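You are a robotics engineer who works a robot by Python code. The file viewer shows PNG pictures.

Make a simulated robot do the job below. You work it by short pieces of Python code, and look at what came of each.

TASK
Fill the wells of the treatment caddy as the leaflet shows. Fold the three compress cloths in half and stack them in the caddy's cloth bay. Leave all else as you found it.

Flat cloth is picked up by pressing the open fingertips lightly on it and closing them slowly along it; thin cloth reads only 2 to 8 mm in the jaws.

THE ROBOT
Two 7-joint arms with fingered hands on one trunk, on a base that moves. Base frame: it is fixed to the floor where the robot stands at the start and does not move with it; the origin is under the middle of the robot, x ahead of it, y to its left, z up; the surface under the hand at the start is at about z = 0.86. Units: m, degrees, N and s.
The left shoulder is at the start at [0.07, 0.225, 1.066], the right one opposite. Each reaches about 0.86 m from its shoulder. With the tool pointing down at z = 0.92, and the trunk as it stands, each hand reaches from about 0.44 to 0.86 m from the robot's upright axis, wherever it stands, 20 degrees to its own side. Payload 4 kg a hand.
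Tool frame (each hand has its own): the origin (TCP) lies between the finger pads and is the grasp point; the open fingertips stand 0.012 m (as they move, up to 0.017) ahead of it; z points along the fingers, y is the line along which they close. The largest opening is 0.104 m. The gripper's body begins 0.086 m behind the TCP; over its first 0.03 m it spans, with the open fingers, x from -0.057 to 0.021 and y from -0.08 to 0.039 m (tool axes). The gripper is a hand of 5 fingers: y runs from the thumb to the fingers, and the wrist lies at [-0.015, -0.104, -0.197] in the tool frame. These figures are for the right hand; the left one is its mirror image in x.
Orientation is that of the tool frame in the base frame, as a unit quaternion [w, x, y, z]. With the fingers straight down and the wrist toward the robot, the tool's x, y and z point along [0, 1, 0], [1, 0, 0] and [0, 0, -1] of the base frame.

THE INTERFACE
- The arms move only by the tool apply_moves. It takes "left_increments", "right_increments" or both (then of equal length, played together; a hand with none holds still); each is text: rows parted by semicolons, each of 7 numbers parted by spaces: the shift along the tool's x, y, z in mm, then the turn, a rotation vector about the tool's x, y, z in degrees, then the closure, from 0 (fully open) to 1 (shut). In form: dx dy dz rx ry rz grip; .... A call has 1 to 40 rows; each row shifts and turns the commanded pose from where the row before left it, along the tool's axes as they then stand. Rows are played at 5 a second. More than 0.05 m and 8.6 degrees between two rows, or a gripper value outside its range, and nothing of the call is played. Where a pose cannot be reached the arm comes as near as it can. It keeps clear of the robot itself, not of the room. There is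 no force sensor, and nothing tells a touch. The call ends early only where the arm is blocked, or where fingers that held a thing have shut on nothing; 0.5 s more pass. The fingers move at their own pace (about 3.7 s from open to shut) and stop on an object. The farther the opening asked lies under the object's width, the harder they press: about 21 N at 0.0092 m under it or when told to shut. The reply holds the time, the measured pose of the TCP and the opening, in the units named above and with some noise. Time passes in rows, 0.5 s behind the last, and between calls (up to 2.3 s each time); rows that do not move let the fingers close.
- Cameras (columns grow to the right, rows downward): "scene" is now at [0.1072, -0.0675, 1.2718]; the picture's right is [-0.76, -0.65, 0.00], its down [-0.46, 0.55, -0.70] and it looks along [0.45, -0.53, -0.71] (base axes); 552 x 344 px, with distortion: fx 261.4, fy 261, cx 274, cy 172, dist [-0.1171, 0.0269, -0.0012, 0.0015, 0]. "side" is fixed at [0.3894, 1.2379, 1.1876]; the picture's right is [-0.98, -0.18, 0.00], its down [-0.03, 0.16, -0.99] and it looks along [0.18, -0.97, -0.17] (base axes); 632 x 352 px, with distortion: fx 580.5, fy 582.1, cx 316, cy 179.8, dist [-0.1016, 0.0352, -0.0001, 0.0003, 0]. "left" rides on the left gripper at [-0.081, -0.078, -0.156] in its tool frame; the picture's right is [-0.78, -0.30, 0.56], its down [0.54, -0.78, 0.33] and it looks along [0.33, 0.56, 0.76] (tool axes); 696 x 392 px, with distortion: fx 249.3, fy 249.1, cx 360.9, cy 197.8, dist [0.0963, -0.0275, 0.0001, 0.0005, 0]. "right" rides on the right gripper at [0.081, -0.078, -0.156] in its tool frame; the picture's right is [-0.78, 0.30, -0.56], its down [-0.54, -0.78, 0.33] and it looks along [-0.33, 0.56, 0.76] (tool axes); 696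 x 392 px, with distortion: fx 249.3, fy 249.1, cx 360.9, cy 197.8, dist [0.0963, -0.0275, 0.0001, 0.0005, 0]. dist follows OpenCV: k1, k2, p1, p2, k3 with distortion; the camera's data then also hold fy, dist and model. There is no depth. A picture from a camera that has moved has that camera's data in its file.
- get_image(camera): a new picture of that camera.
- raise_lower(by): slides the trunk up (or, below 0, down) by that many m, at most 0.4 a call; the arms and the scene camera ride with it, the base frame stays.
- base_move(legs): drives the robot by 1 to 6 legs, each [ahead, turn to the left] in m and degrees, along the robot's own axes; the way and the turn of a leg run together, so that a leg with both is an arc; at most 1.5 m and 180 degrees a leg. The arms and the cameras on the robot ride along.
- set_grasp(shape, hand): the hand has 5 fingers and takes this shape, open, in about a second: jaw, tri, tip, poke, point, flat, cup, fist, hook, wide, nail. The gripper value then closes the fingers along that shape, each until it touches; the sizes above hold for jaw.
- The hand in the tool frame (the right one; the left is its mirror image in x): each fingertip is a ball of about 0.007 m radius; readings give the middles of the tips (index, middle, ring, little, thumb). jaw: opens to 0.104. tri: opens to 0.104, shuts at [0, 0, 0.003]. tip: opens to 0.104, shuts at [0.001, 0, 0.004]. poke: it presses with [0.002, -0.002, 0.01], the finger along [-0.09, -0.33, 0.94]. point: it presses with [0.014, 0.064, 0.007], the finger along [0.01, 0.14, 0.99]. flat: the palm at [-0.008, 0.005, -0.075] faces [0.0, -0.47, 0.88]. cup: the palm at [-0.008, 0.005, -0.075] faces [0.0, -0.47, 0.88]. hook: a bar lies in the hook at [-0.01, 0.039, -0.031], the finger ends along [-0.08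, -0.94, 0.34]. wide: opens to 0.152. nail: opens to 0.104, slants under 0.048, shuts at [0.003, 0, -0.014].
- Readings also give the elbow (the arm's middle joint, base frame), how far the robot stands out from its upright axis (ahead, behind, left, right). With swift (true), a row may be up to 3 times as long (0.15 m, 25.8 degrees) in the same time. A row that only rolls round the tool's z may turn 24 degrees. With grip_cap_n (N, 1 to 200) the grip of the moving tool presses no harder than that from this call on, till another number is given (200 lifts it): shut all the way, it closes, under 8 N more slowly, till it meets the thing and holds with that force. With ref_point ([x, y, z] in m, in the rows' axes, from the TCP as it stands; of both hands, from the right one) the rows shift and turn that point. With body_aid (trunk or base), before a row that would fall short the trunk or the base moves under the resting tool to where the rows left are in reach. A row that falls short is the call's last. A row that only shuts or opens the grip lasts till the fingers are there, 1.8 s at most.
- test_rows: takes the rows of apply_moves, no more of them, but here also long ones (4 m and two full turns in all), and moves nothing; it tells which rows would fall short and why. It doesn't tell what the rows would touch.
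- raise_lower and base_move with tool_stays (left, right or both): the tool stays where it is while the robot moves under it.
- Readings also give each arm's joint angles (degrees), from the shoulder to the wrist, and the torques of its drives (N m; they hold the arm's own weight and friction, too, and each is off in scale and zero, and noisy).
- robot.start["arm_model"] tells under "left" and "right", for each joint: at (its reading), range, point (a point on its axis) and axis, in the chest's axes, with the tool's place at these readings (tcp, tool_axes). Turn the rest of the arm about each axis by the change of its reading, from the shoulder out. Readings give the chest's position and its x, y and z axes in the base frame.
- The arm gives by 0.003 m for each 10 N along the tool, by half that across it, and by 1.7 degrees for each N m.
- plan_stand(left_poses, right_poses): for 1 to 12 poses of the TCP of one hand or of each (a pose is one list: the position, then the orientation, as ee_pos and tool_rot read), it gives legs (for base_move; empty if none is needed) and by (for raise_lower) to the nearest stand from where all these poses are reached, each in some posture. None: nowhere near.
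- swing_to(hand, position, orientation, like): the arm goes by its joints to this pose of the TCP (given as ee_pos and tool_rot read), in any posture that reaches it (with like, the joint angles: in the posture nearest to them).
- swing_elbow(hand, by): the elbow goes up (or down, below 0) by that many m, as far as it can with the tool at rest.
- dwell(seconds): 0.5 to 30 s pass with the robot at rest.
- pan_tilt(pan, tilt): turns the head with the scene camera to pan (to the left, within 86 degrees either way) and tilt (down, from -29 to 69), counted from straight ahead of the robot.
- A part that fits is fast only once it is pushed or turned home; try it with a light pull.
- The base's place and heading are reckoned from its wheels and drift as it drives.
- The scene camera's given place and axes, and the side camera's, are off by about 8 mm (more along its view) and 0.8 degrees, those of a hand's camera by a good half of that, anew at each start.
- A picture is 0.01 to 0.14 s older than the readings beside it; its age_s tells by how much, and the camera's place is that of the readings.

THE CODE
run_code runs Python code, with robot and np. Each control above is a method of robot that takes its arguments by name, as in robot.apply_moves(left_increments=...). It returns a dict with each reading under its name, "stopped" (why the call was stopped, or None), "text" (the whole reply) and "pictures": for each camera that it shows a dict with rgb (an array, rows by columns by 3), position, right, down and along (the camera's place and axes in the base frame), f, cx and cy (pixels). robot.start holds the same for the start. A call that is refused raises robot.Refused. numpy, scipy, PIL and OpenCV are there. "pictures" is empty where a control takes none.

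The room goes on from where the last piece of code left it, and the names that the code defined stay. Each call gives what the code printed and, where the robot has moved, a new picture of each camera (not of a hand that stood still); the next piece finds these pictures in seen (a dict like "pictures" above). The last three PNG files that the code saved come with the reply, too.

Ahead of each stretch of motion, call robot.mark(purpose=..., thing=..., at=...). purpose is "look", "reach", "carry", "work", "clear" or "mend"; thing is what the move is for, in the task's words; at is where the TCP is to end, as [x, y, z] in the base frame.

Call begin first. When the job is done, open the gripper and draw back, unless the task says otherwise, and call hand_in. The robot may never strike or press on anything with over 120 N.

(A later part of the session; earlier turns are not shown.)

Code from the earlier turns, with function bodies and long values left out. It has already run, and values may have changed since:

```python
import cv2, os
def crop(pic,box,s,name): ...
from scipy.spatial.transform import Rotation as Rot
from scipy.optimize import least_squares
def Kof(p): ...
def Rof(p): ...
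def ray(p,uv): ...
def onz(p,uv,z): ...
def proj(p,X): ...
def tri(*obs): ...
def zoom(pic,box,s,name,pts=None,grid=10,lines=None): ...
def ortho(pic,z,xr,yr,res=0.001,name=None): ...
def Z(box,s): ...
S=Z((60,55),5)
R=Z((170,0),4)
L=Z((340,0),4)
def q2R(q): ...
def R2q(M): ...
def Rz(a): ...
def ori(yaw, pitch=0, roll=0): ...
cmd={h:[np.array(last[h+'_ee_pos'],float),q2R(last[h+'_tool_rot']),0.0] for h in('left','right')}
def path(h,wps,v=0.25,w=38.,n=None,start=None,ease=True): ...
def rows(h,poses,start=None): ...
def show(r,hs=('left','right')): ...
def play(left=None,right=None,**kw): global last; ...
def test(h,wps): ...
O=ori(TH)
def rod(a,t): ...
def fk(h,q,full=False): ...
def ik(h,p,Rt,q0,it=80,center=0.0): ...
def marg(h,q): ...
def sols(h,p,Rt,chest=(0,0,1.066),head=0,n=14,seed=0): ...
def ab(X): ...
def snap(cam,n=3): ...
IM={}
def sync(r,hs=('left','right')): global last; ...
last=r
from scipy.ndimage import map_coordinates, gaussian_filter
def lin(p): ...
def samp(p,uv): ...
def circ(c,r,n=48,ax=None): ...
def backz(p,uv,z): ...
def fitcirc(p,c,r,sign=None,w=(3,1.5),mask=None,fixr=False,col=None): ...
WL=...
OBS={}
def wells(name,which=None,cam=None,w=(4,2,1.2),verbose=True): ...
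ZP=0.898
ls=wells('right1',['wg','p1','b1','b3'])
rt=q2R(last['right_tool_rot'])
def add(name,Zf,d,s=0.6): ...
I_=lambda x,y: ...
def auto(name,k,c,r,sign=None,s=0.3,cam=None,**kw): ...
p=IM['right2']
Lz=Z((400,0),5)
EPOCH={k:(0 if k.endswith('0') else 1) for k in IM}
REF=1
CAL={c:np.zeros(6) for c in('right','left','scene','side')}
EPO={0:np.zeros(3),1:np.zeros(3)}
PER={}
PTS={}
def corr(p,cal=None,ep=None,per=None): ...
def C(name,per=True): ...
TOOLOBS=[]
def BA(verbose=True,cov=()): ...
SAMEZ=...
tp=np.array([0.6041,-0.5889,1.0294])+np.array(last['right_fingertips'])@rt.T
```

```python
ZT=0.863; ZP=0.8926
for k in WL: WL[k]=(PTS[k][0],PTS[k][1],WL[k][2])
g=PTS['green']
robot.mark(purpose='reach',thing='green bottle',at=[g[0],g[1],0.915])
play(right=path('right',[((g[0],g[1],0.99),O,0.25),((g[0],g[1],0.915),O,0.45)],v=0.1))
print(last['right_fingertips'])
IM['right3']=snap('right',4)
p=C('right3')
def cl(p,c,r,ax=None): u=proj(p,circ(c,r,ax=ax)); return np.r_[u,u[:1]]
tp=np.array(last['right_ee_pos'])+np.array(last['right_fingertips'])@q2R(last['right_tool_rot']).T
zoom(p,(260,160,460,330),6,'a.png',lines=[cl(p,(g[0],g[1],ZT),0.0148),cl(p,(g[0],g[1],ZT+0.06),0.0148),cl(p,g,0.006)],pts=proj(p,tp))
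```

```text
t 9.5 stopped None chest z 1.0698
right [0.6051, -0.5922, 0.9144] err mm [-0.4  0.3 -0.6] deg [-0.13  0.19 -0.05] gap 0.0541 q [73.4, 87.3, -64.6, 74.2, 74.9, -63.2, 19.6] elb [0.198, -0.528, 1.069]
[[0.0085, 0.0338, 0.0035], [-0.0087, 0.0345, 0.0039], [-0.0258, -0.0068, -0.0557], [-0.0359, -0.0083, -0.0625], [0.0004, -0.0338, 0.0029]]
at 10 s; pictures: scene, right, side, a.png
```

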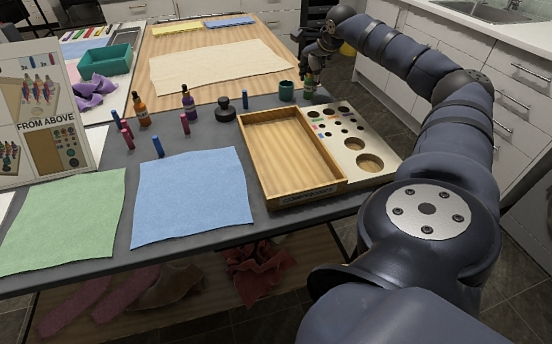

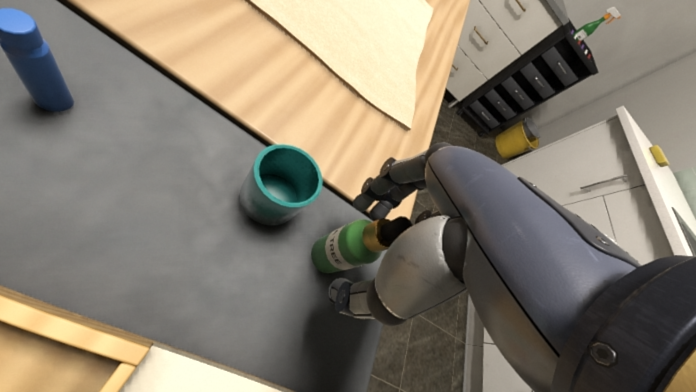

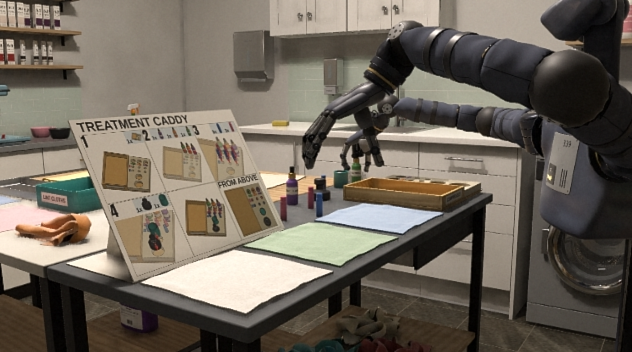

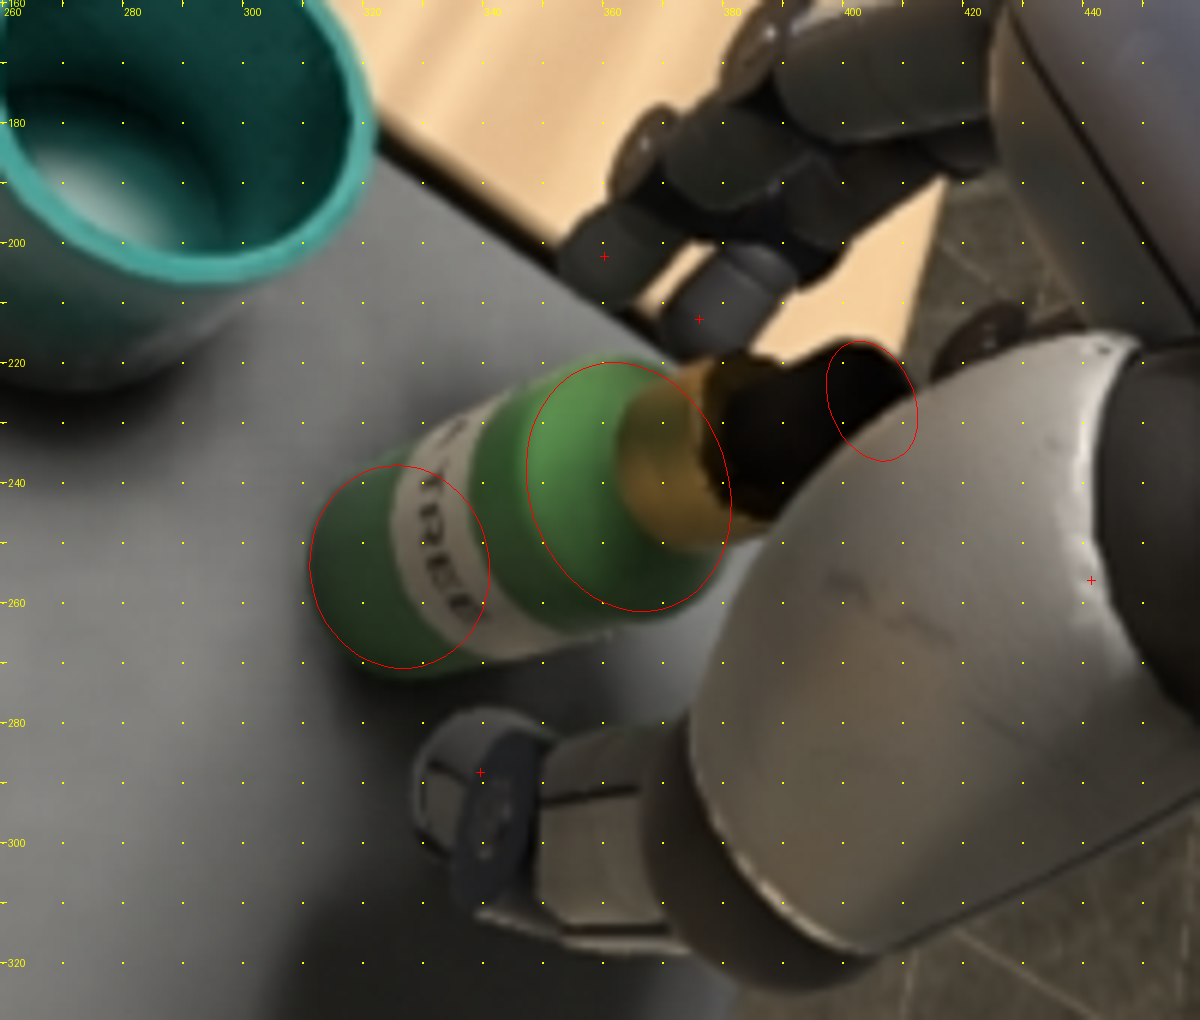

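```python
def axes(t):
    return Rot.from_rotvec([t[0],t[1],0]).as_matrix()
def sil(p,base,A,r,h0,h1,ns=14,na=25,arc=True):
    """points on the two side lines and on the near bottom arc of a cylinder, and outward offsets"""
    a=A[:,2]; v=np.array(p['position'])-base; v=v-a*(v@a); d=np.linalg.norm(v); v/=d; u=np.cross(a,v); ph=np.arccos(r/d)
    hs=np.linspace(h0,h1,ns)[:,None]; Ps=[];Ns=[]
    for s in(1,-1):
        n=np.cos(ph)*v+s*np.sin(ph)*u; Ps.append(base+r*n+hs*a); Ns.append(np.tile(n,(ns,1)))
    if arc:
        t=np.linspace(-ph,ph,na+2)[1:-1,None]; n=np.cos(t)*v+np.sin(t)*u; Ps.append(base+r*n); Ns.append(n)
    Ps=np.vstack(Ps); uv=proj(p,Ps); T=[np.tile(a,(2*ns,1))]
    if arc: T.append(np.cross(a,n))
    t2=proj(p,Ps+1e-4*np.vstack(T))-uv; nn=np.c_[t2[:,1],-t2[:,0]]; nn/=np.linalg.norm(nn,axis=1)[:,None]
    o=proj(p,Ps+1e-4*np.vstack(Ns))-uv; nn*=np.sign((nn*o).sum(1))[:,None]
    return uv,nn
def edges(p,uv,nn,ww,col=None):
    s=np.arange(-ww-1,ww+1.01,0.1); G=samp(p,uv[:,None]+s[None,:,None]*nn[:,None]); D=G[:,10:]-G[:,:-10]; sc_=(s[10:]+s[:-10])/2
    g=np.linalg.norm(D,axis=2) if col is None else -(D@np.array(col,float))
    k=g.argmax(1); return uv+sc_[k][:,None]*nn,(k>0)&(k<len(sc_)-1)&(g.max(1)>3),g.max(1)
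def fitcyl(ps,base,r,h0,h1,free='xyr',tilt=(0,0),col=None,w=(3,1.5,1.2),pivot=None,mask=None):
    x=np.r_[base,tilt,r].astype(float); idx=[dict(x=0,y=1,z=2,a=3,b=4,r=5)[c] for c in free]
    for ww in w:
        Es=[]
        for p in ps:
            e,ok,st=edges(p,*sil(p,x[:3],axes(x[3:5]),x[5],h0,h1),ww,col)
            if mask is not None: ok&=mask(e)
            Es.append((e,ok))
        def res(y):
            z=x.copy(); z[idx]=y; o=[]
            for p,(e,ok) in zip(ps,Es):
                uv,nn=sil(p,z[:3],axes(z[3:5]),z[5],h0,h1); o.append(((e-uv)*nn).sum(1)[ok])
            if pivot is not None:
                a=axes(z[3:5])[:,2]; q=z[:3]+a*(pivot[0][2]-z[2])/a[2]; o.append((q-pivot[0])[:2]/pivot[1]*0.5)
            return np.concatenate(o)
        f=least_squares(res,x[idx],loss='cauchy',f_scale=0.35,x_scale=0.001); x[idx]=f.x
    return dict(base=x[:3],tilt=x[3:5],r=x[5],med=float(np.median(np.abs(f.fun))),n=len(f.fun),e=[e[ok] for e,ok in Es],h=(h0,h1))
def cyl_lines(p,f):
    uv,_=sil(p,f['base'],axes(f['tilt']),f['r'],*f['h']); return [uv[:14],uv[14:28],uv[28:]]
def pf(f): print('base',f['base'].round(4),'tilt',np.degrees(f['tilt']).round(2),'d',round(f['r']*2000,2),'med',round(f['med'],2),f['n'])
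auto('right3','cup',PTS['cup'],0.0235,sign=-1,w=(3,1.2),col=(-.5,.8,.4),cam=C('right3'))
auto('right3','blueB',PTS['blueB'],0.0063,sign=-1,w=(5,2,1.2),cam=C('right3'),col=(0,0.3,1))
ps=[C('right2'),C('right3')]
f=fitcyl(ps,(g[0],g[1],ZT),0.0155,0.003,0.056,free='xyzr'); pf(f)
f2=fitcyl(ps,(g[0],g[1],ZT),0.0155,0.003,0.056,free='xyzr',col=(-.7,1,-.3)); pf(f2)
f3=fitcyl([C('right1')],(*PTS['purple'][:2],ZT),0.0155,0.003,0.056,free='xyr'); pf(f3)
for k in('wg','wo','wp','p1','b2','wc','ws'): ff=fitcirc(C('right0'),PTS[k],WL[k][2],sign=1); print(k,round(ff['r']*2000,2))
zoom(ps[1],(295,205,395,285),10,'a.png',lines=cyl_lines(ps[1],f),pts=f['e'][1],grid=0)
robot.mark(purpose='reach',thing='green bottle',at=[g[0],g[1],0.915])
c=cmd['right']; play(right=[(c[0],c[1],1.0)],grip_cap_n=10); print(last['right_fingertips'])
```

```text
right3 cup [291.1 173.7] [ 0.6474 -0.5376  0.9122] d 48.3 rms 0.29 48
right3 blueB [12.4 20.2] [ 0.6801 -0.4091  0.9191] d 13.3 rms 0.06 32
base [ 0.6053 -0.5944  0.8601] tilt [0. 0.] d 31.88 med 0.31 96
base [ 0.6057 -0.595   0.8597] tilt [0. 0.] d 32.23 med 0.24 72
base [ 0.7395 -0.2638  0.863 ] tilt [0. 0.] d 30.77 med 0.1 52
wg 32.98
wo 32.89
wp 32.97
p1 17.08
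b2 17.27
wc 49.46
ws 61.36
t 11.4 stopped None chest z 1.0698
right [0.6054, -0.5924, 0.9142] err mm [-0.1  0.1 -0.8] deg [-0.13  0.19 -0.05] gap 0.0242 q [73.4, 87.2, -64.6, 74.1, 74.9, -63.2, 19.6] elb [0.198, -0.528, 1.068]
[[0.0096, 0.0176, 0.0038], [-0.0086, 0.0184, 0.0042], [-0.0253, -0.007, -0.0597], [-0.036, -0.0091, -0.0648], [0.0, -0.0224, 0.0027]]
at 11 s; pictures: scene, right, side, a.png
```

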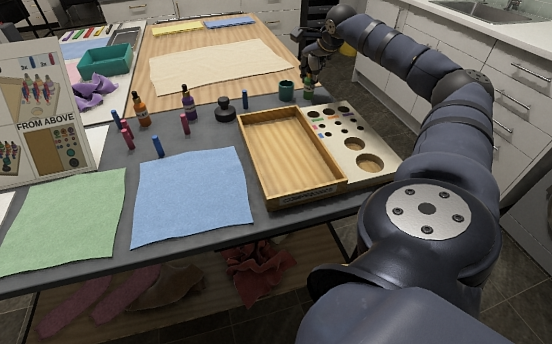

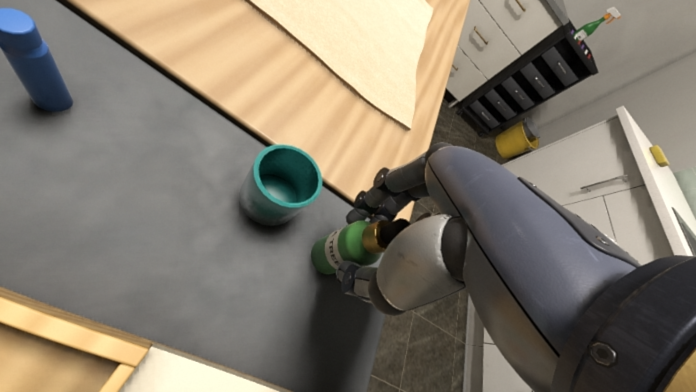

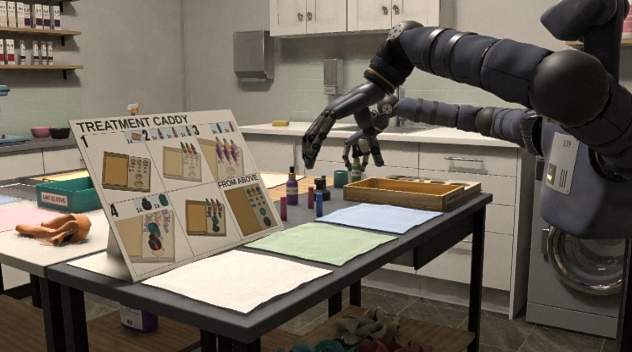

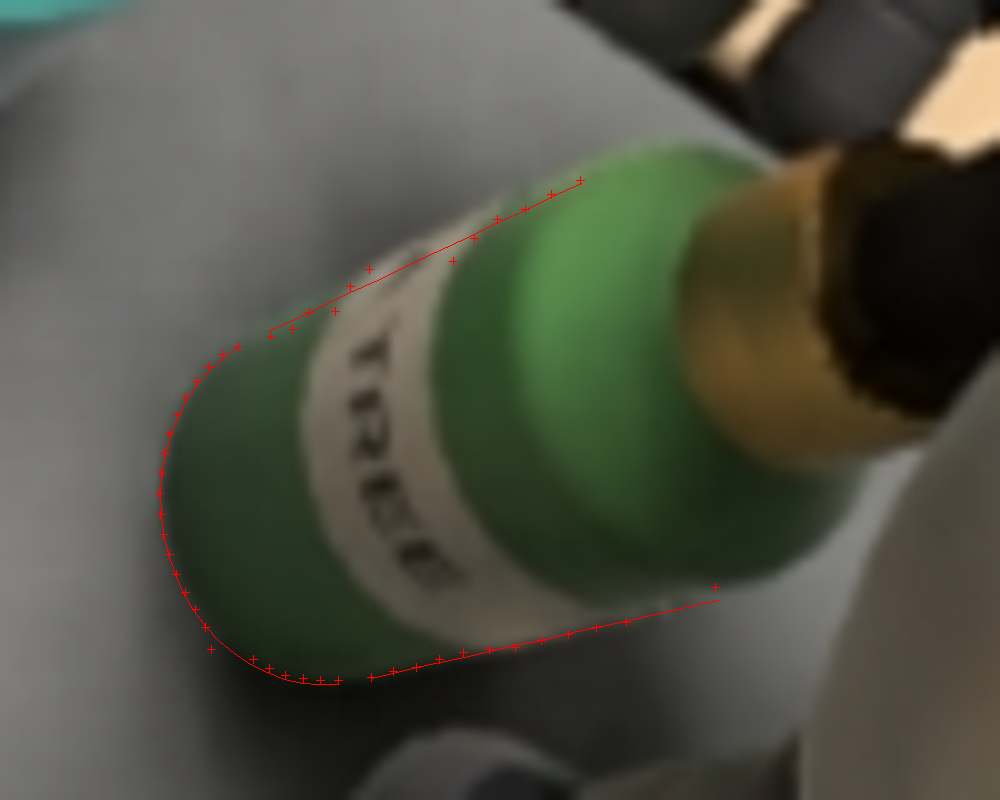

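```python
IM['right4']=snap('right',4)
w=PTS['wg']; HG=0.915-ZT
robot.mark(purpose='carry',thing='green bottle',at=[w[0],w[1],0.924])
play(right=path('right',[((g[0],g[1],0.945),O,1),((g[0]-0.02,g[1]+0.015,0.978),O,1),((w[0]+0.015,w[1]-0.012,0.978),O,1),((w[0],w[1],ZP+HG+0.010),O,1)],v=0.13))
print(last['right_fingertips'])
IM['right5']=snap('right',4); IM['scene5']=snap('scene',4)
p=C('right5'); tcp=np.array(last['right_ee_pos'])
b0=cmd['right'][0]-[0,0,HG]
zoom(p,(160,170,420,392),5,'a.png',lines=[cl(p,b0,0.0155)]+[cl(p,PTS[k],WL[k][2]) for k in WL if k not in('wc','ws')])
```

```text
t 13.6 stopped None chest z 1.0698
right [0.4985, -0.5045, 0.954] err mm [ 0.  -0.  -0.6] deg [-0.16  0.03 -0.05] gap 0.0226 q [74.9, 105.7, -63.8, 109.3, 75.3, -70.0, 38.4] elb [0.096, -0.539, 1.097]
[[0.0081, 0.018, 0.0051], [-0.0086, 0.0184, 0.0042], [-0.0245, -0.0048, -0.0644], [-0.0365, -0.0049, -0.0712], [-0.0002, -0.0213, 0.0028]]
at 14 s; pictures: scene, right, side, a.png
```

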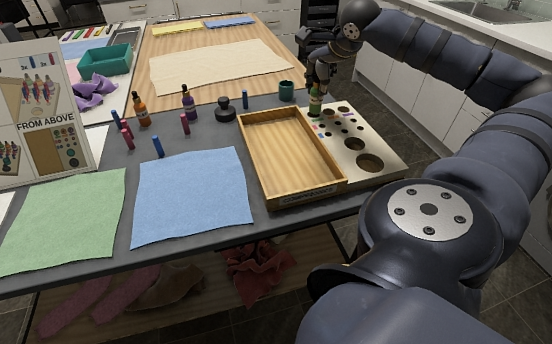

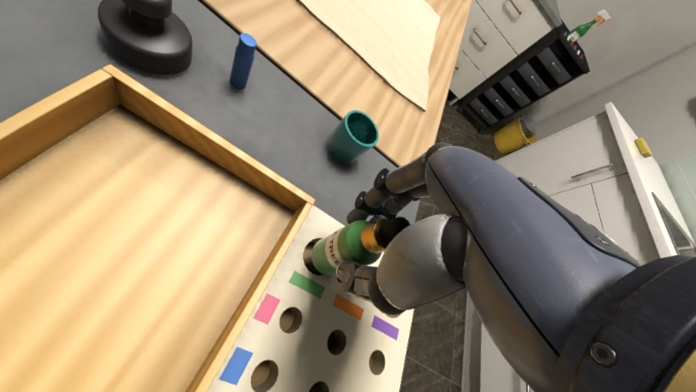

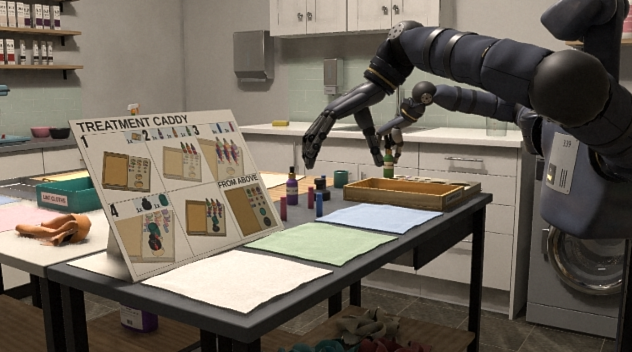

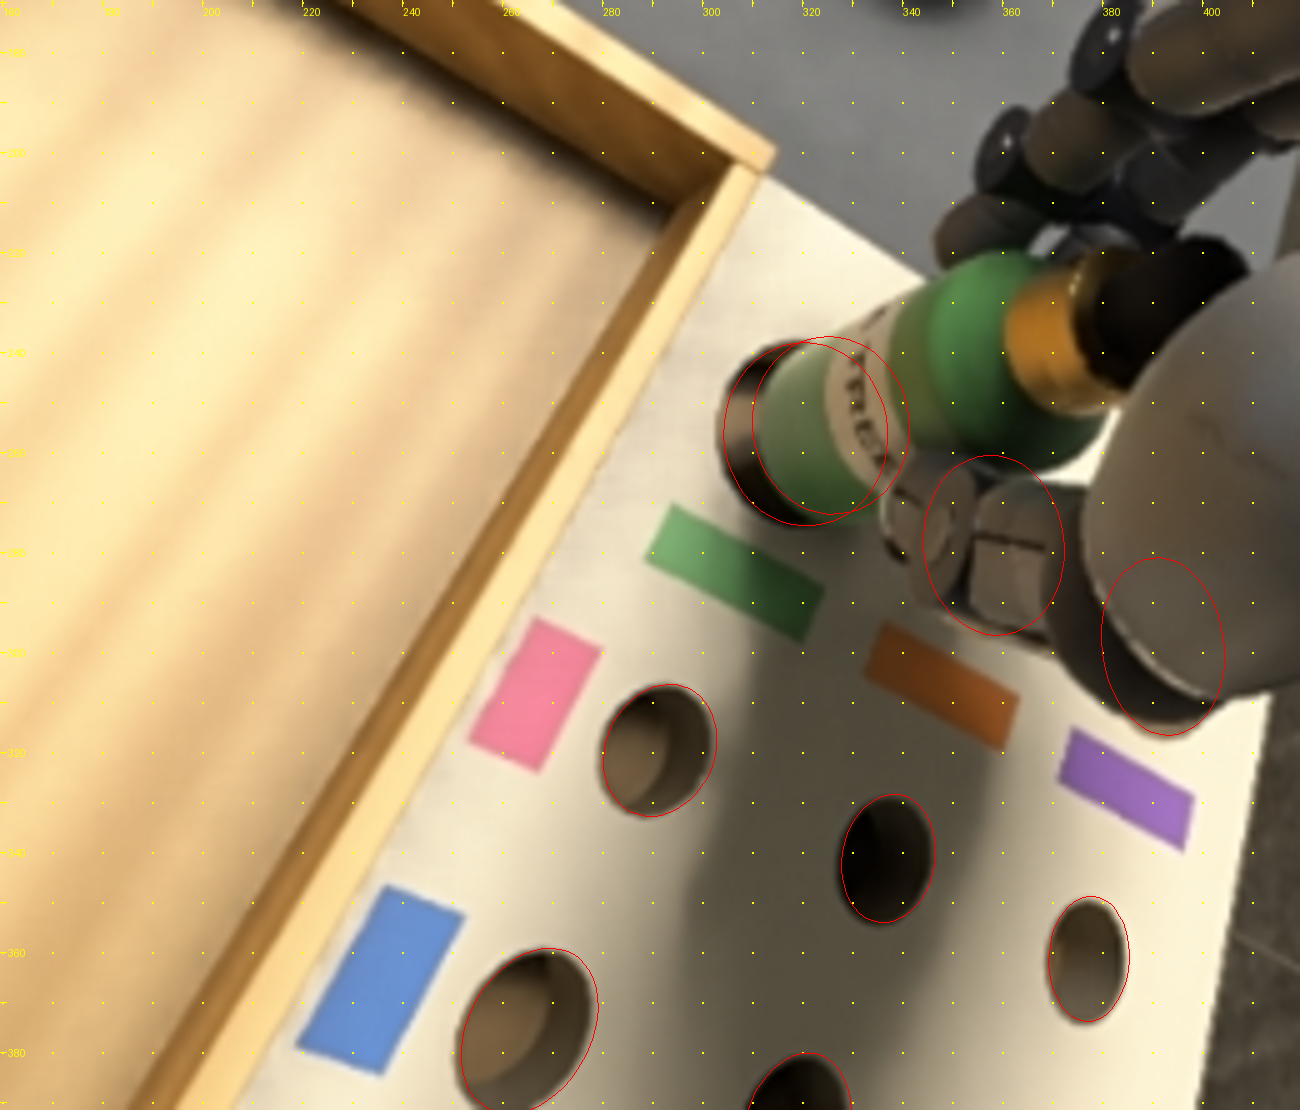

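```python
wells('right5',['p1','p2','p3','b1'],cam=C('right5'),w=(2.5,1.2))
auto('right5','cup',PTS['cup'],0.024,sign=-1,w=(2,1.2),col=(-.5,.8,.4),cam=C('right5'))
auto('right5','blueB',PTS['blueB'],0.0063,sign=-1,w=(2,1.2),cam=C('right5'),col=(0,0.3,1))
add('right5',Z((160,170),5),dict(bayFR=(777,149)),0.5)
BA(cov=('wg','wo','wp','p1','cup','blueB','green','clFR'))
ZP=PTS['wg'][2]
for k in WL: WL[k]=(PTS[k][0],PTS[k][1],WL[k][2])
ps=[C('right2'),C('right3')]
f=fitcyl(ps,(g[0],g[1],ZT),0.0155,0.003,0.056,free='xyzr'); pf(f)
p=C('right5'); ff=fitcirc(p,PTS['wg'],0.0167,sign=1,mask=lambda e:e[:,0]<316,fixr=True,w=(2,1.2)); print('wg seen',ff['c'],ff['r'])
f5=fitcyl([p],b0,0.0155,0.003,0.056,free='xyab',col=None,mask=lambda e:(e[:,1]<255)|(e[:,0]<333)); pf(f5)
f6=fitcyl([p],b0,0.0155,0.003,0.056,free='xy',col=None,mask=lambda e:(e[:,1]<255)|(e[:,0]<333)); pf(f6)
f4=fitcyl([C('right4')],(g[0],g[1],ZT),0.0155,0.003,0.056,free='xy',col=None,mask=lambda e:(e[:,1]<255)|(e[:,0]<333)); pf(f4)
print('g',g,'b0',b0)
zoom(p,(295,205,395,285),10,'a.png',lines=cyl_lines(p,f5)+[cl(p,PTS['wg'],0.0167)],pts=f5['e'][0],grid=0)
zoom(IM['right4'],(295,205,395,285),10,'b.png',lines=cyl_lines(p,f5),grid=0)
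```

```text
right5 p1 [ 0.4479 -0.482   0.8926] d 17.9 rms 0.07 48
right5 p2 [ 0.4304 -0.5236  0.8926] d 17.8 rms 0.01 48
right5 p3 [ 0.4128 -0.5651  0.8926] d 17.8 rms 0.07 48
right5 b1 [ 0.4148 -0.4681  0.8926] d 18.0 rms 0.01 39
right5 cup [362.7 127.4] [ 0.6472 -0.5379  0.9122] d 50.0 rms 0.16 48
right5 blueB [247.7  39.8] [ 0.6787 -0.4085  0.9191] d 12.1 rms 0.15 39
left0 rms 0.21 []
left1 rms 0.11 []
right0 rms 0.22 []
right1 rms 0.35 []
right2 rms 0.11 []
right3 rms 0.03 []
right5 rms 0.08 []
scene0 rms 0.20 []
scene1 rms 0.18 []
side0 rms 0.32 []
tool right2 [-0.4  0.1]
tool right2 [-0.8  0.2]
right [ 0.09 -0.21 -0.13] [2.1 2.4 5. ] +- [0.13 0.13 0.13] [0.9 0.9 1.6]
left [-0.01 -0.08 -0.06] [-2.6  0.6  7.8] +- [0.2  0.2  0.17] [1.7 1.5 1.8]
scene [-0.02 -0.12 -0.13] [ 2.7  4.5 -8.7] +- [0.16 0.17 0.13] [2.1 1.9 2.2]
side [-0.09 -0.16  0.46] [-1.8  1.   4.2] +- [0.16 0.16 0.22] [4.1 3.8 5.6]
{0: array([ 0.0009,  0.0007, -0.0023])}
blueB [ 0.6806 -0.4093  0.918 ] [1.3 1.1 1.6]
clFR [ 0.5524 -0.2842  0.8655] [1.4 1.2 1.8]
cup [ 0.6471 -0.5379  0.9125] [1.2 1.1 1.8]
green [ 0.6062 -0.5926  0.9634] [1.2 1.2 1.7]
p1 [ 0.4486 -0.4828  0.8919] [1.  0.9 1.7]
wg [ 0.4991 -0.5042  0.8919] [1.1 1.  1.7]
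wo [ 0.4818 -0.5457  0.8919] [1.1 1.1 1.7]
wp [ 0.4645 -0.5872  0.892 ] [1.1 1.1 1.7]
base [ 0.6052 -0.5936  0.8618] tilt [0. 0.] d 31.56 med 0.19 95
wg seen [ 0.4992 -0.5039  0.8919] 0.016699907246576596
base [ 0.4973 -0.505   0.9026] tilt [6.67 6.54] d 31.0 med 0.16 39
base [ 0.4983 -0.5057  0.9026] tilt [0. 0.] d 31.0 med 0.26 38
base [ 0.6048 -0.5928  0.863 ] tilt [0. 0.] d 31.0 med 0.15 36
g [ 0.6055 -0.5925  0.9641] b0 [ 0.4985 -0.5045  0.9026]
at 14 s; pictures: a.png, b.png
```

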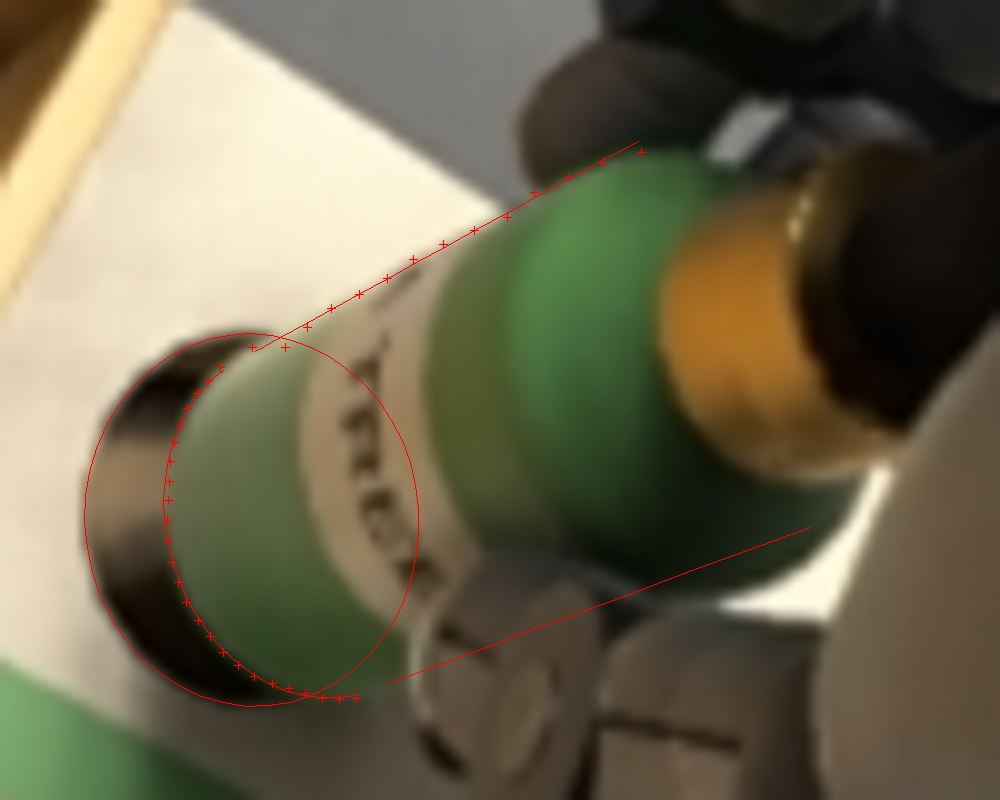

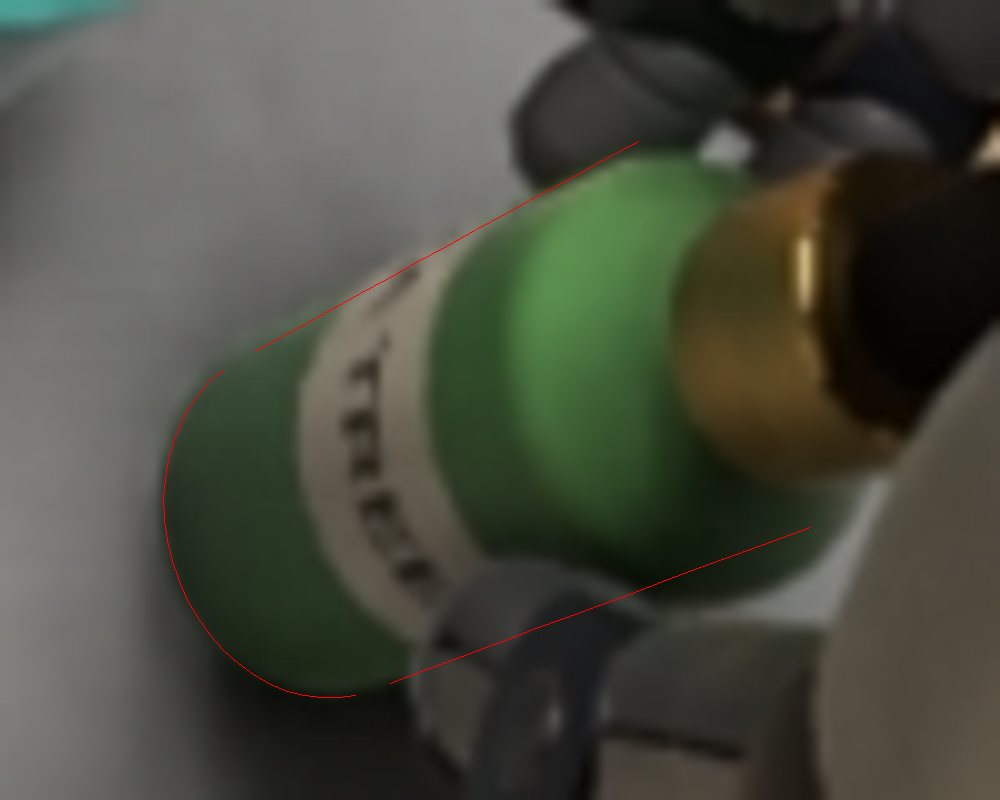

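```python
from matplotlib.path import Path as MP
```

```text
Traceback (most recent call last):
  File "code19", line 2, in <module>
    from matplotlib.path import Path as MP
ModuleNotFoundError: No module named 'matplotlib'
at 14 s; pictures: none, as the robot has not moved
```

```python
def depth(name,k,r):
    p=C(name); top=proj(p,circ(PTS[k],r-0.0015,96)).astype('f4'); out=[]
    ds=np.arange(0.006,0.032,0.0005)
    for d in ds:
        c=PTS[k]-[0,0,d]; a=proj(p,circ(c,r-0.0005,96)); b=proj(p,circ(c,r+0.0005,96))
        ok=np.array([cv2.pointPolygonTest(top,(float(u),float(v)),False)>0 for u,v in b])
        out.append((samp(p,a[ok]).mean(1)-samp(p,b[ok]).mean(1)).mean() if ok.sum()>4 else 0)
    return round(ds[int(np.argmax(out))]*1000,1)
for n,k,r in[('right0','wg',.0167),('right0','wo',.0167),('right0','wp',.0167),('right1','wg',.0167),('right5','p1',.0089),('right5','b1',.0089),('right0','wc',.0249),('right0','ws',.0308),('right1','wc',.0249),('scene1','wc',.0249),('scene1','ws',.0308)]: print(n,k,depth(n,k,r))
p=C('right0'); ls=[]
for k,r in[('wg',.0167),('wo',.0167),('wc',.0249),('ws',.0308)]: ls+=[cl(p,PTS[k]-[0,0,0.02],r)]
zoom(p,(170,130,420,360),5,'a.png',lines=ls,grid=0)
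```

```text
right0 wg 27.5
right0 wo 27.0
right0 wp 19.5
right1 wg 20.0
right5 p1 19.0
right5 b1 19.0
right0 wc 31.5
right0 ws 31.5
right1 wc 31.5
scene1 wc 20.0
scene1 ws 20.0
at 14 s; pictures: a.png
```

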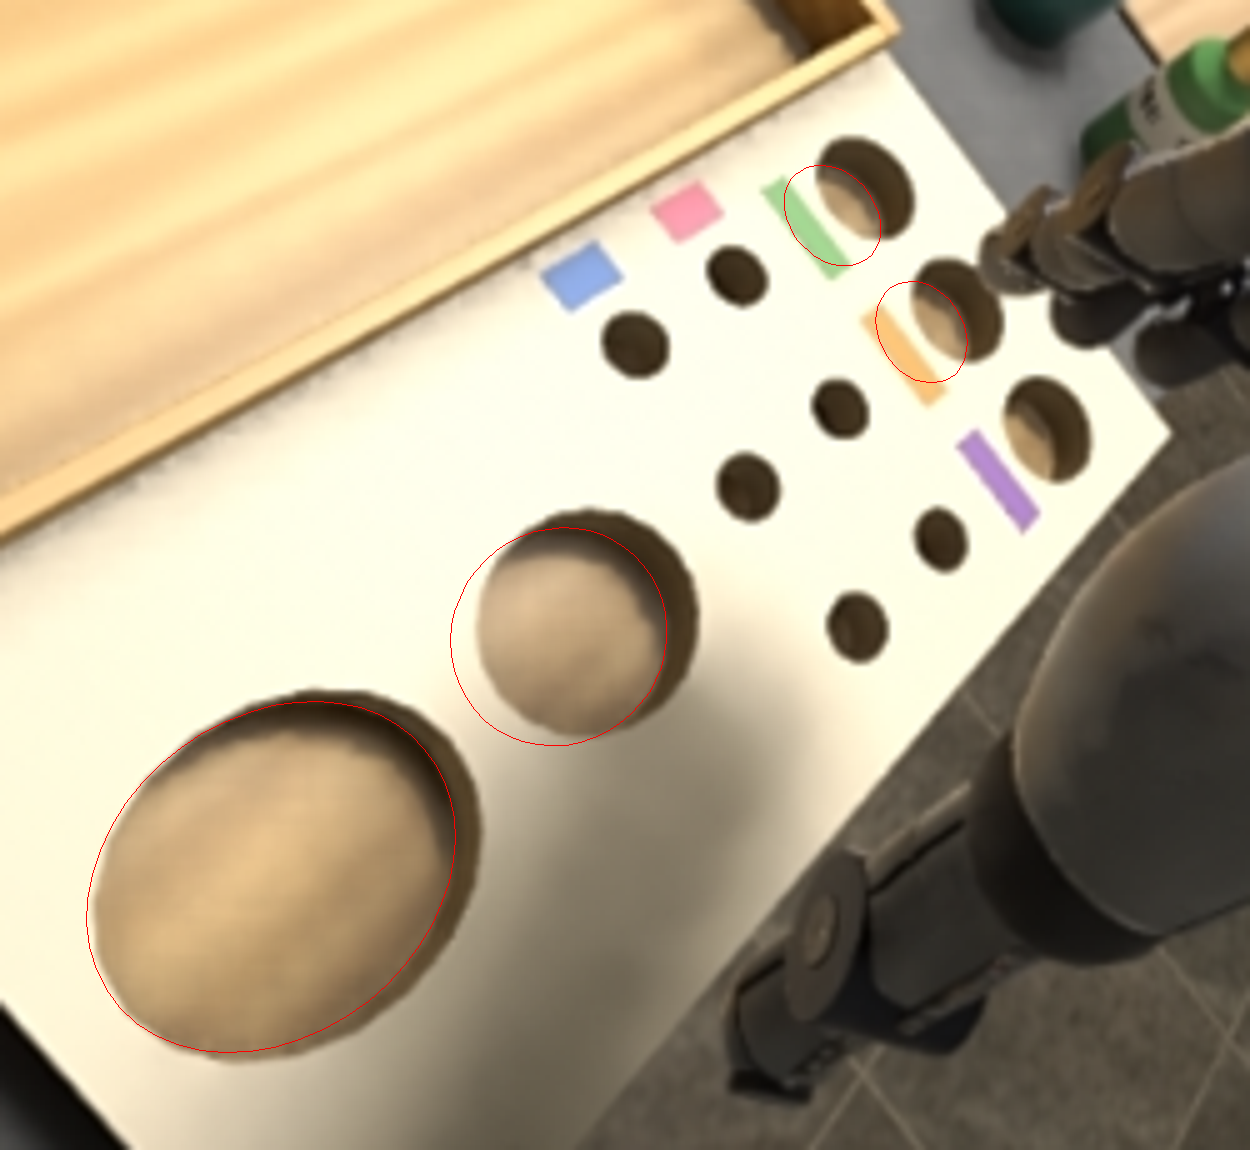

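```python
ZT=0.862; HG=0.915-ZT
t=cmd['right'][0]+[0.0007,0.0018,0]
robot.mark(purpose='carry',thing='green bottle',at=[t[0],t[1],0.925])
play(right=path('right',[((t[0],t[1],ZP+HG+0.004),O,1),((t[0],t[1],ZP+HG-0.007),O,1)],v=0.02))
print(last['right_fingertips'],last['right_joint torques'])
IM['right6']=snap('right',3); p=C('right6')
zoom(p,(295,205,395,285),10,'a.png',lines=[cl(p,PTS['wg'],0.0167)],grid=0)
```

```text
t 15.0 stopped None chest z 1.0696
right [0.4992, -0.5027, 0.9375] err mm [ 0.  -0.  -0.4] deg [-0.13  0.19 -0.05] gap 0.0226 q [76.2, 105.9, -67.7, 110.1, 73.8, -67.7, 39.6] elb [0.095, -0.539, 1.094]
[[0.0081, 0.018, 0.0051], [-0.0086, 0.0184, 0.0042], [-0.0245, -0.0048, -0.0644], [-0.0365, -0.0049, -0.0712], [-0.0002, -0.0213, 0.0028]] [4.38, 5.2, 8.63, 1.12, -0.55, 0.58, 0.22]
at 15 s; pictures: scene, right, side, a.png
```

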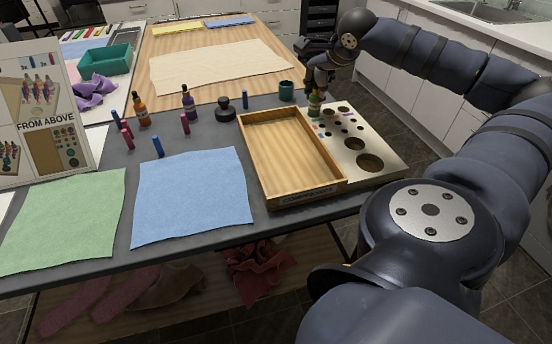

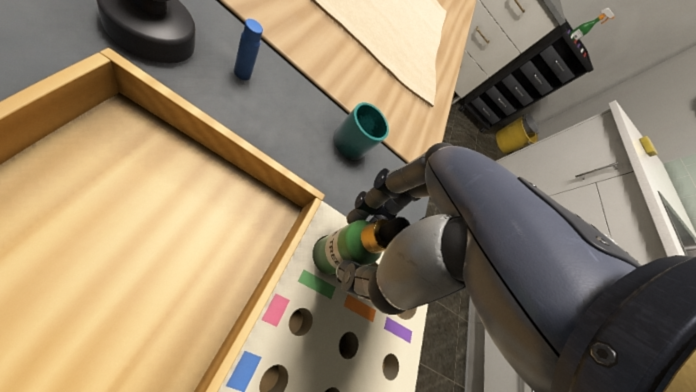

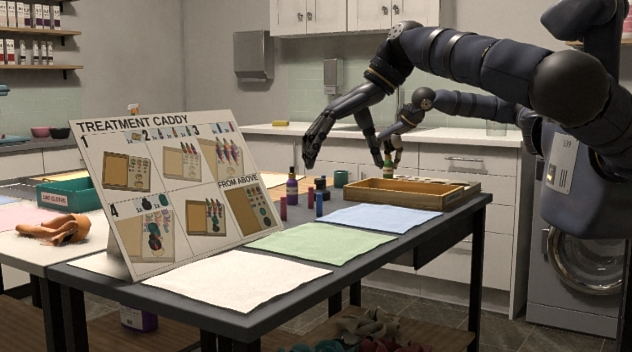

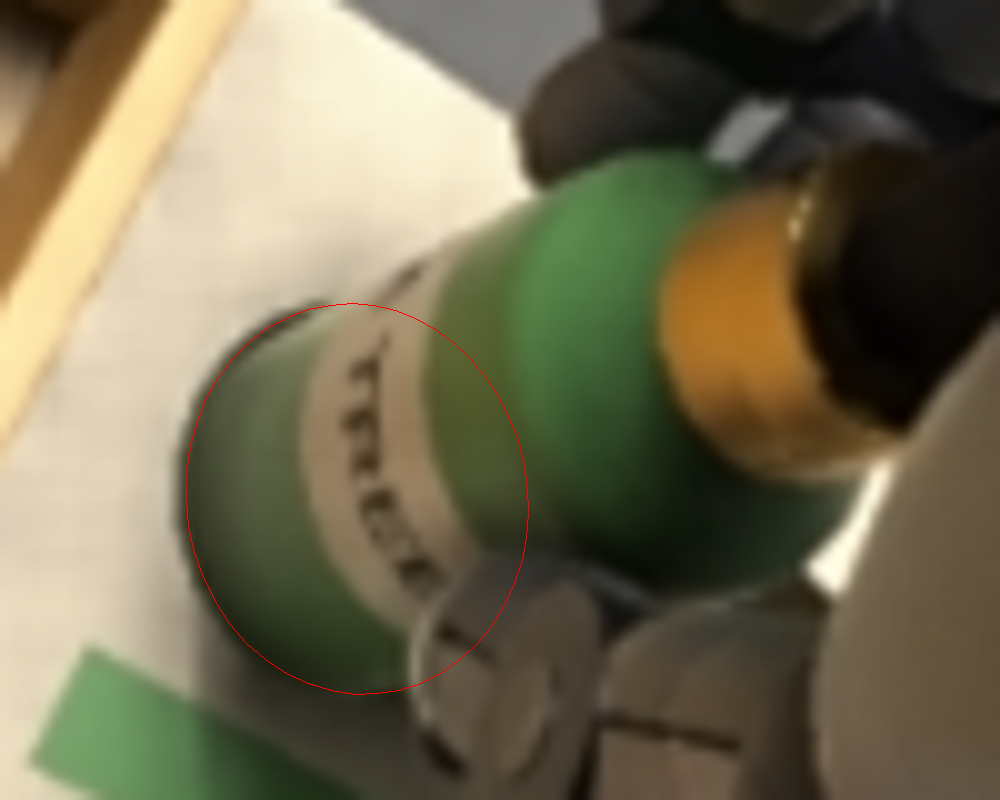

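```python
def hold(h,g,n=1): c=cmd[h]; return [(c[0],c[1],g)]*n
play(right=path('right',[((t[0],t[1],0.9252),O,1)],v=0.02))
robot.mark(purpose='clear',thing='green bottle',at=[t[0],t[1],1.0])
play(right=hold('right',0.5)); print(last['right_fingertips'])
o=PTS['orange']; O0=ori(0)
robot.mark(purpose='reach',thing='orange bottle',at=[o[0],o[1],0.915])
play(right=path('right',[((t[0],t[1],0.975),O,0.45),((t[0]+0.02,t[1]+0.03,1.015),ori(-19),0.45),((o[0]-0.05,o[1]-0.05,1.015),ori(-3),0.45),((o[0],o[1],0.995),O0,0.45)],v=0.22))
IM['right7']=snap('right',3); p=C('right7')
zoom(p,(100,100,420,392),4,'a.png',lines=[cl(p,(o[0],o[1],ZT),0.0155),cl(p,o,0.006)]+[cl(p,PTS[k],0.0065) for k in('pinkB','pinkC','blueC')])
zoom(snap('scene',3),(270,60,420,200),6,'b.png',grid=0)
```

```text
t 16.0 stopped None chest z 1.0696
right [0.4992, -0.5029, 0.9245] err mm [ 0.  -0.2 -0.7] deg [-0.13  0.19 -0.05] gap 0.0226 q [75.3, 106.2, -69.4, 110.5, 72.8, -65.4, 40.6] elb [0.093, -0.539, 1.095]
t 17.6 stopped None chest z 1.0696
right [0.4994, -0.5027, 0.9249] err mm [ 0.2 -0.  -0.3] deg [-0.13  0.19 -0.05] gap 0.0523 q [75.3, 106.2, -69.4, 110.4, 72.9, -65.4, 40.6] elb [0.094, -0.539, 1.095]
[[0.0087, 0.0329, 0.0045], [-0.0092, 0.0323, 0.0037], [-0.0249, -0.0065, -0.0558], [-0.0371, -0.0087, -0.0624], [-0.0003, -0.0343, 0.003]]
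t 20.8 stopped None chest z 1.0687
right [0.8007, -0.1479, 0.9945] err mm [ 0.2  0.6 -0.5] deg [-0.08  0.08 -0.16] gap 0.057 q [91.6, 25.5, -62.6, 46.7, 54.1, -78.1, 26.6] elb [0.43, -0.282, 1.087]
at 21 s; pictures: scene, right, side, a.png, b.png
```

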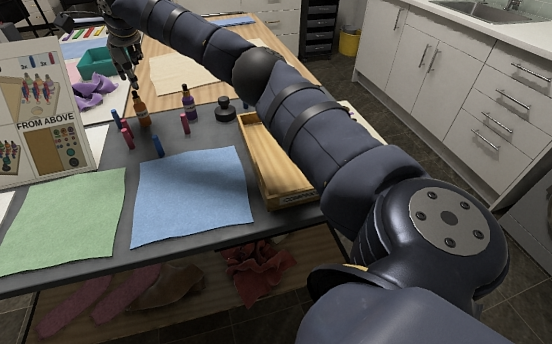

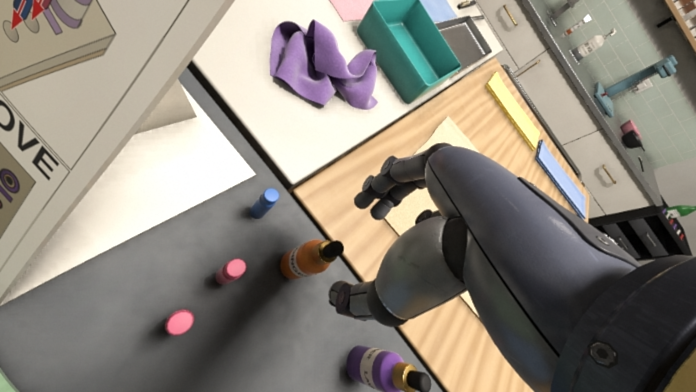

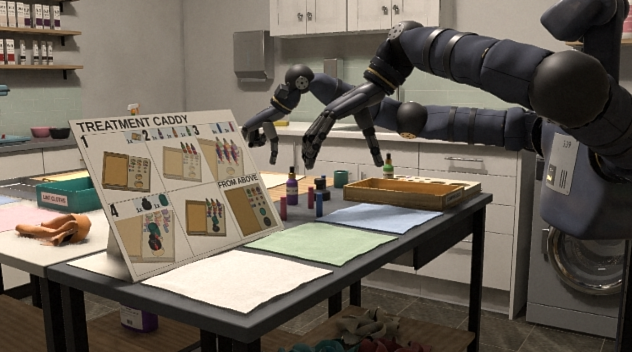

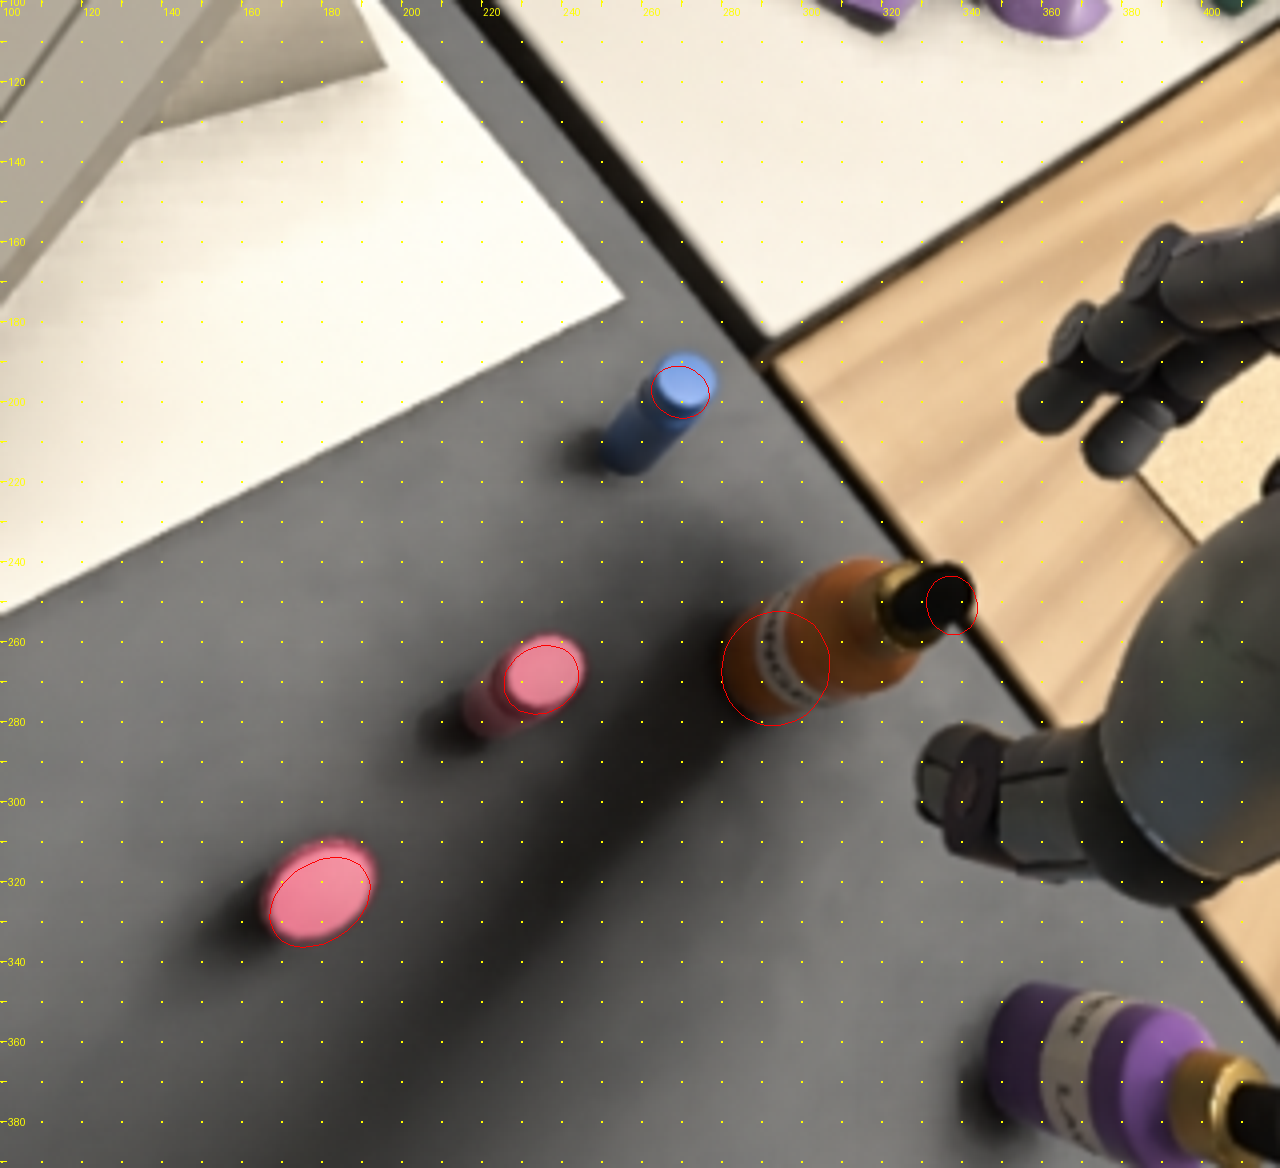

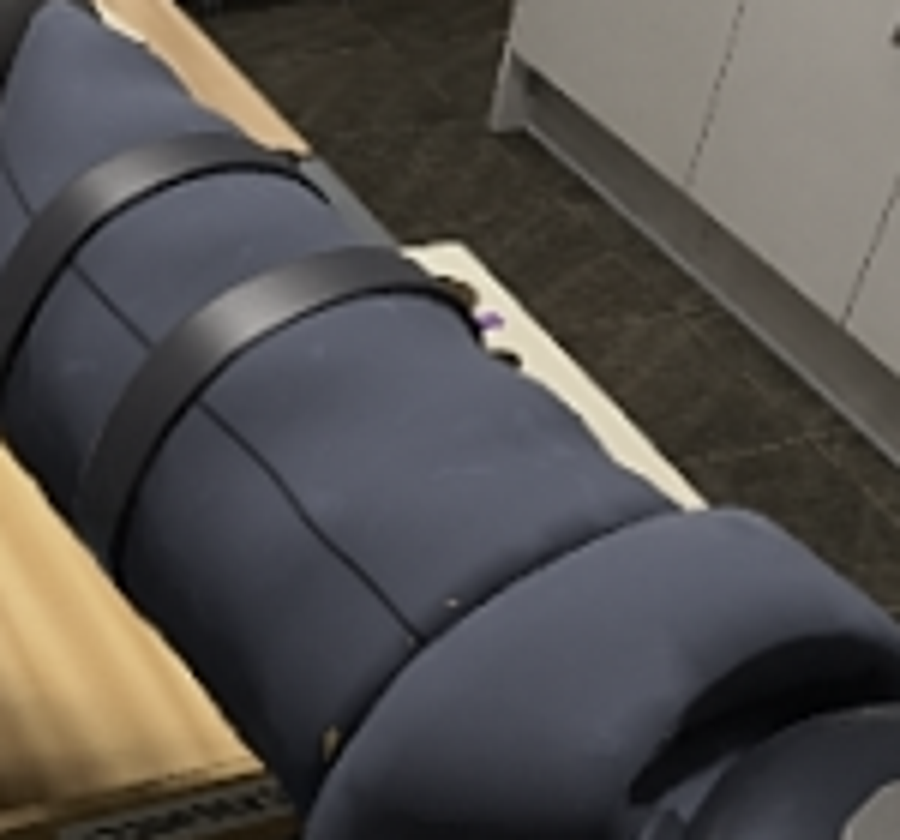

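```python
p=C('right7'); Z7=Z((100,100),4)
for k,xy in dict(pinkB=(320,891),pinkC=(545,671),blueC=(687,380)).items(): auto('right7',k,onz(p,Z7(*xy),PTS[k][2]),0.0066,sign=-1,w=(1.5,1.2),cam=p,col=(1,0,0) if 'pink' in k else (0,.3,1))
add('right7',Z7,dict(orange=(948,592)),0.6)
BA(cov=('orange','purple','pinkA','pinkB','pinkC','blueA','blueB','blueC','wo'))
p=C('right7')
f=fitcyl([p],(*PTS['orange'][:2],ZT),0.0155,0.003,0.056,free='xy'); pf(f)
fp=fitcyl([p,C('right1')],(*PTS['purple'][:2],ZT),0.0155,0.003,0.056,free='xyzr'); pf(fp)
zoom(p,(270,225,360,295),10,'a.png',lines=cyl_lines(p,f)+[cl(p,(*f['base'][:2],0.9634),0.006)],pts=f['e'][0],grid=0)
```

```text
right7 pinkB [180.2 322.3] [ 0.7219 -0.0799  0.9179] d 13.6 rms 0.04 48
right7 pinkC [236.1 267.2] [ 0.7658 -0.091   0.9179] d 13.3 rms 0.07 48
right7 blueC [271.4 194.5] [ 0.8352 -0.0828  0.9181] d 12.9 rms 0.09 48
left0 rms 0.34 []
left1 rms 0.13 []
right0 rms 0.22 []
right1 rms 0.38 []
right2 rms 0.11 []
right3 rms 0.02 []
right5 rms 0.07 []
right7 rms 0.24 []
scene0 rms 0.19 []
scene1 rms 0.16 []
side0 rms 0.32 []
tool right2 [-0.3  0.2]
tool right2 [-0.7  0.3]
right [ 0.12 -0.23 -0.07] [2.  2.5 5. ] +- [0.12 0.13 0.1 ] [0.9 0.9 1.6]
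left [ 0.14 -0.16 -0.03] [-3.4  0.9  8. ] +- [0.17 0.18 0.16] [1.5 1.4 1.7]
scene [-0.04 -0.15 -0.08] [ 2.5  4.7 -9.8] +- [0.15 0.16 0.1 ] [2.1 1.9 1.8]
side [-0.1  -0.15  0.5 ] [-3.2  0.9  1.3] +- [0.16 0.15 0.22] [3.8 3.8 5. ]
{0: array([ 0.0007,  0.0006, -0.0022])}
blueA [ 0.644  -0.1299  0.9178] [1.2 1.  1.6]
blueB [ 0.6812 -0.409   0.9178] [1.2 1.  1.6]
blueC [ 0.8351 -0.0826  0.9177] [1.4 1.1 1.7]
orange [ 0.8025 -0.1471  0.9631] [1.4 1.1 1.7]
pinkA [ 0.6826 -0.2197  0.9178] [1.2 1.  1.6]
pinkB [ 0.7217 -0.0798  0.9179] [1.2 1.  1.6]
pinkC [ 0.7656 -0.0908  0.9179] [1.2 1.  1.6]
purple [ 0.7416 -0.2631  0.9633] [1.6 1.2 1.7]
wo [ 0.482  -0.5456  0.8915] [1.1 1.1 1.6]
base [ 0.8025 -0.147   0.862 ] tilt [0. 0.] d 31.0 med 0.2 51
base [ 0.7411 -0.263   0.8626] tilt [0. 0.] d 31.15 med 0.12 100
at 21 s; pictures: a.png
```

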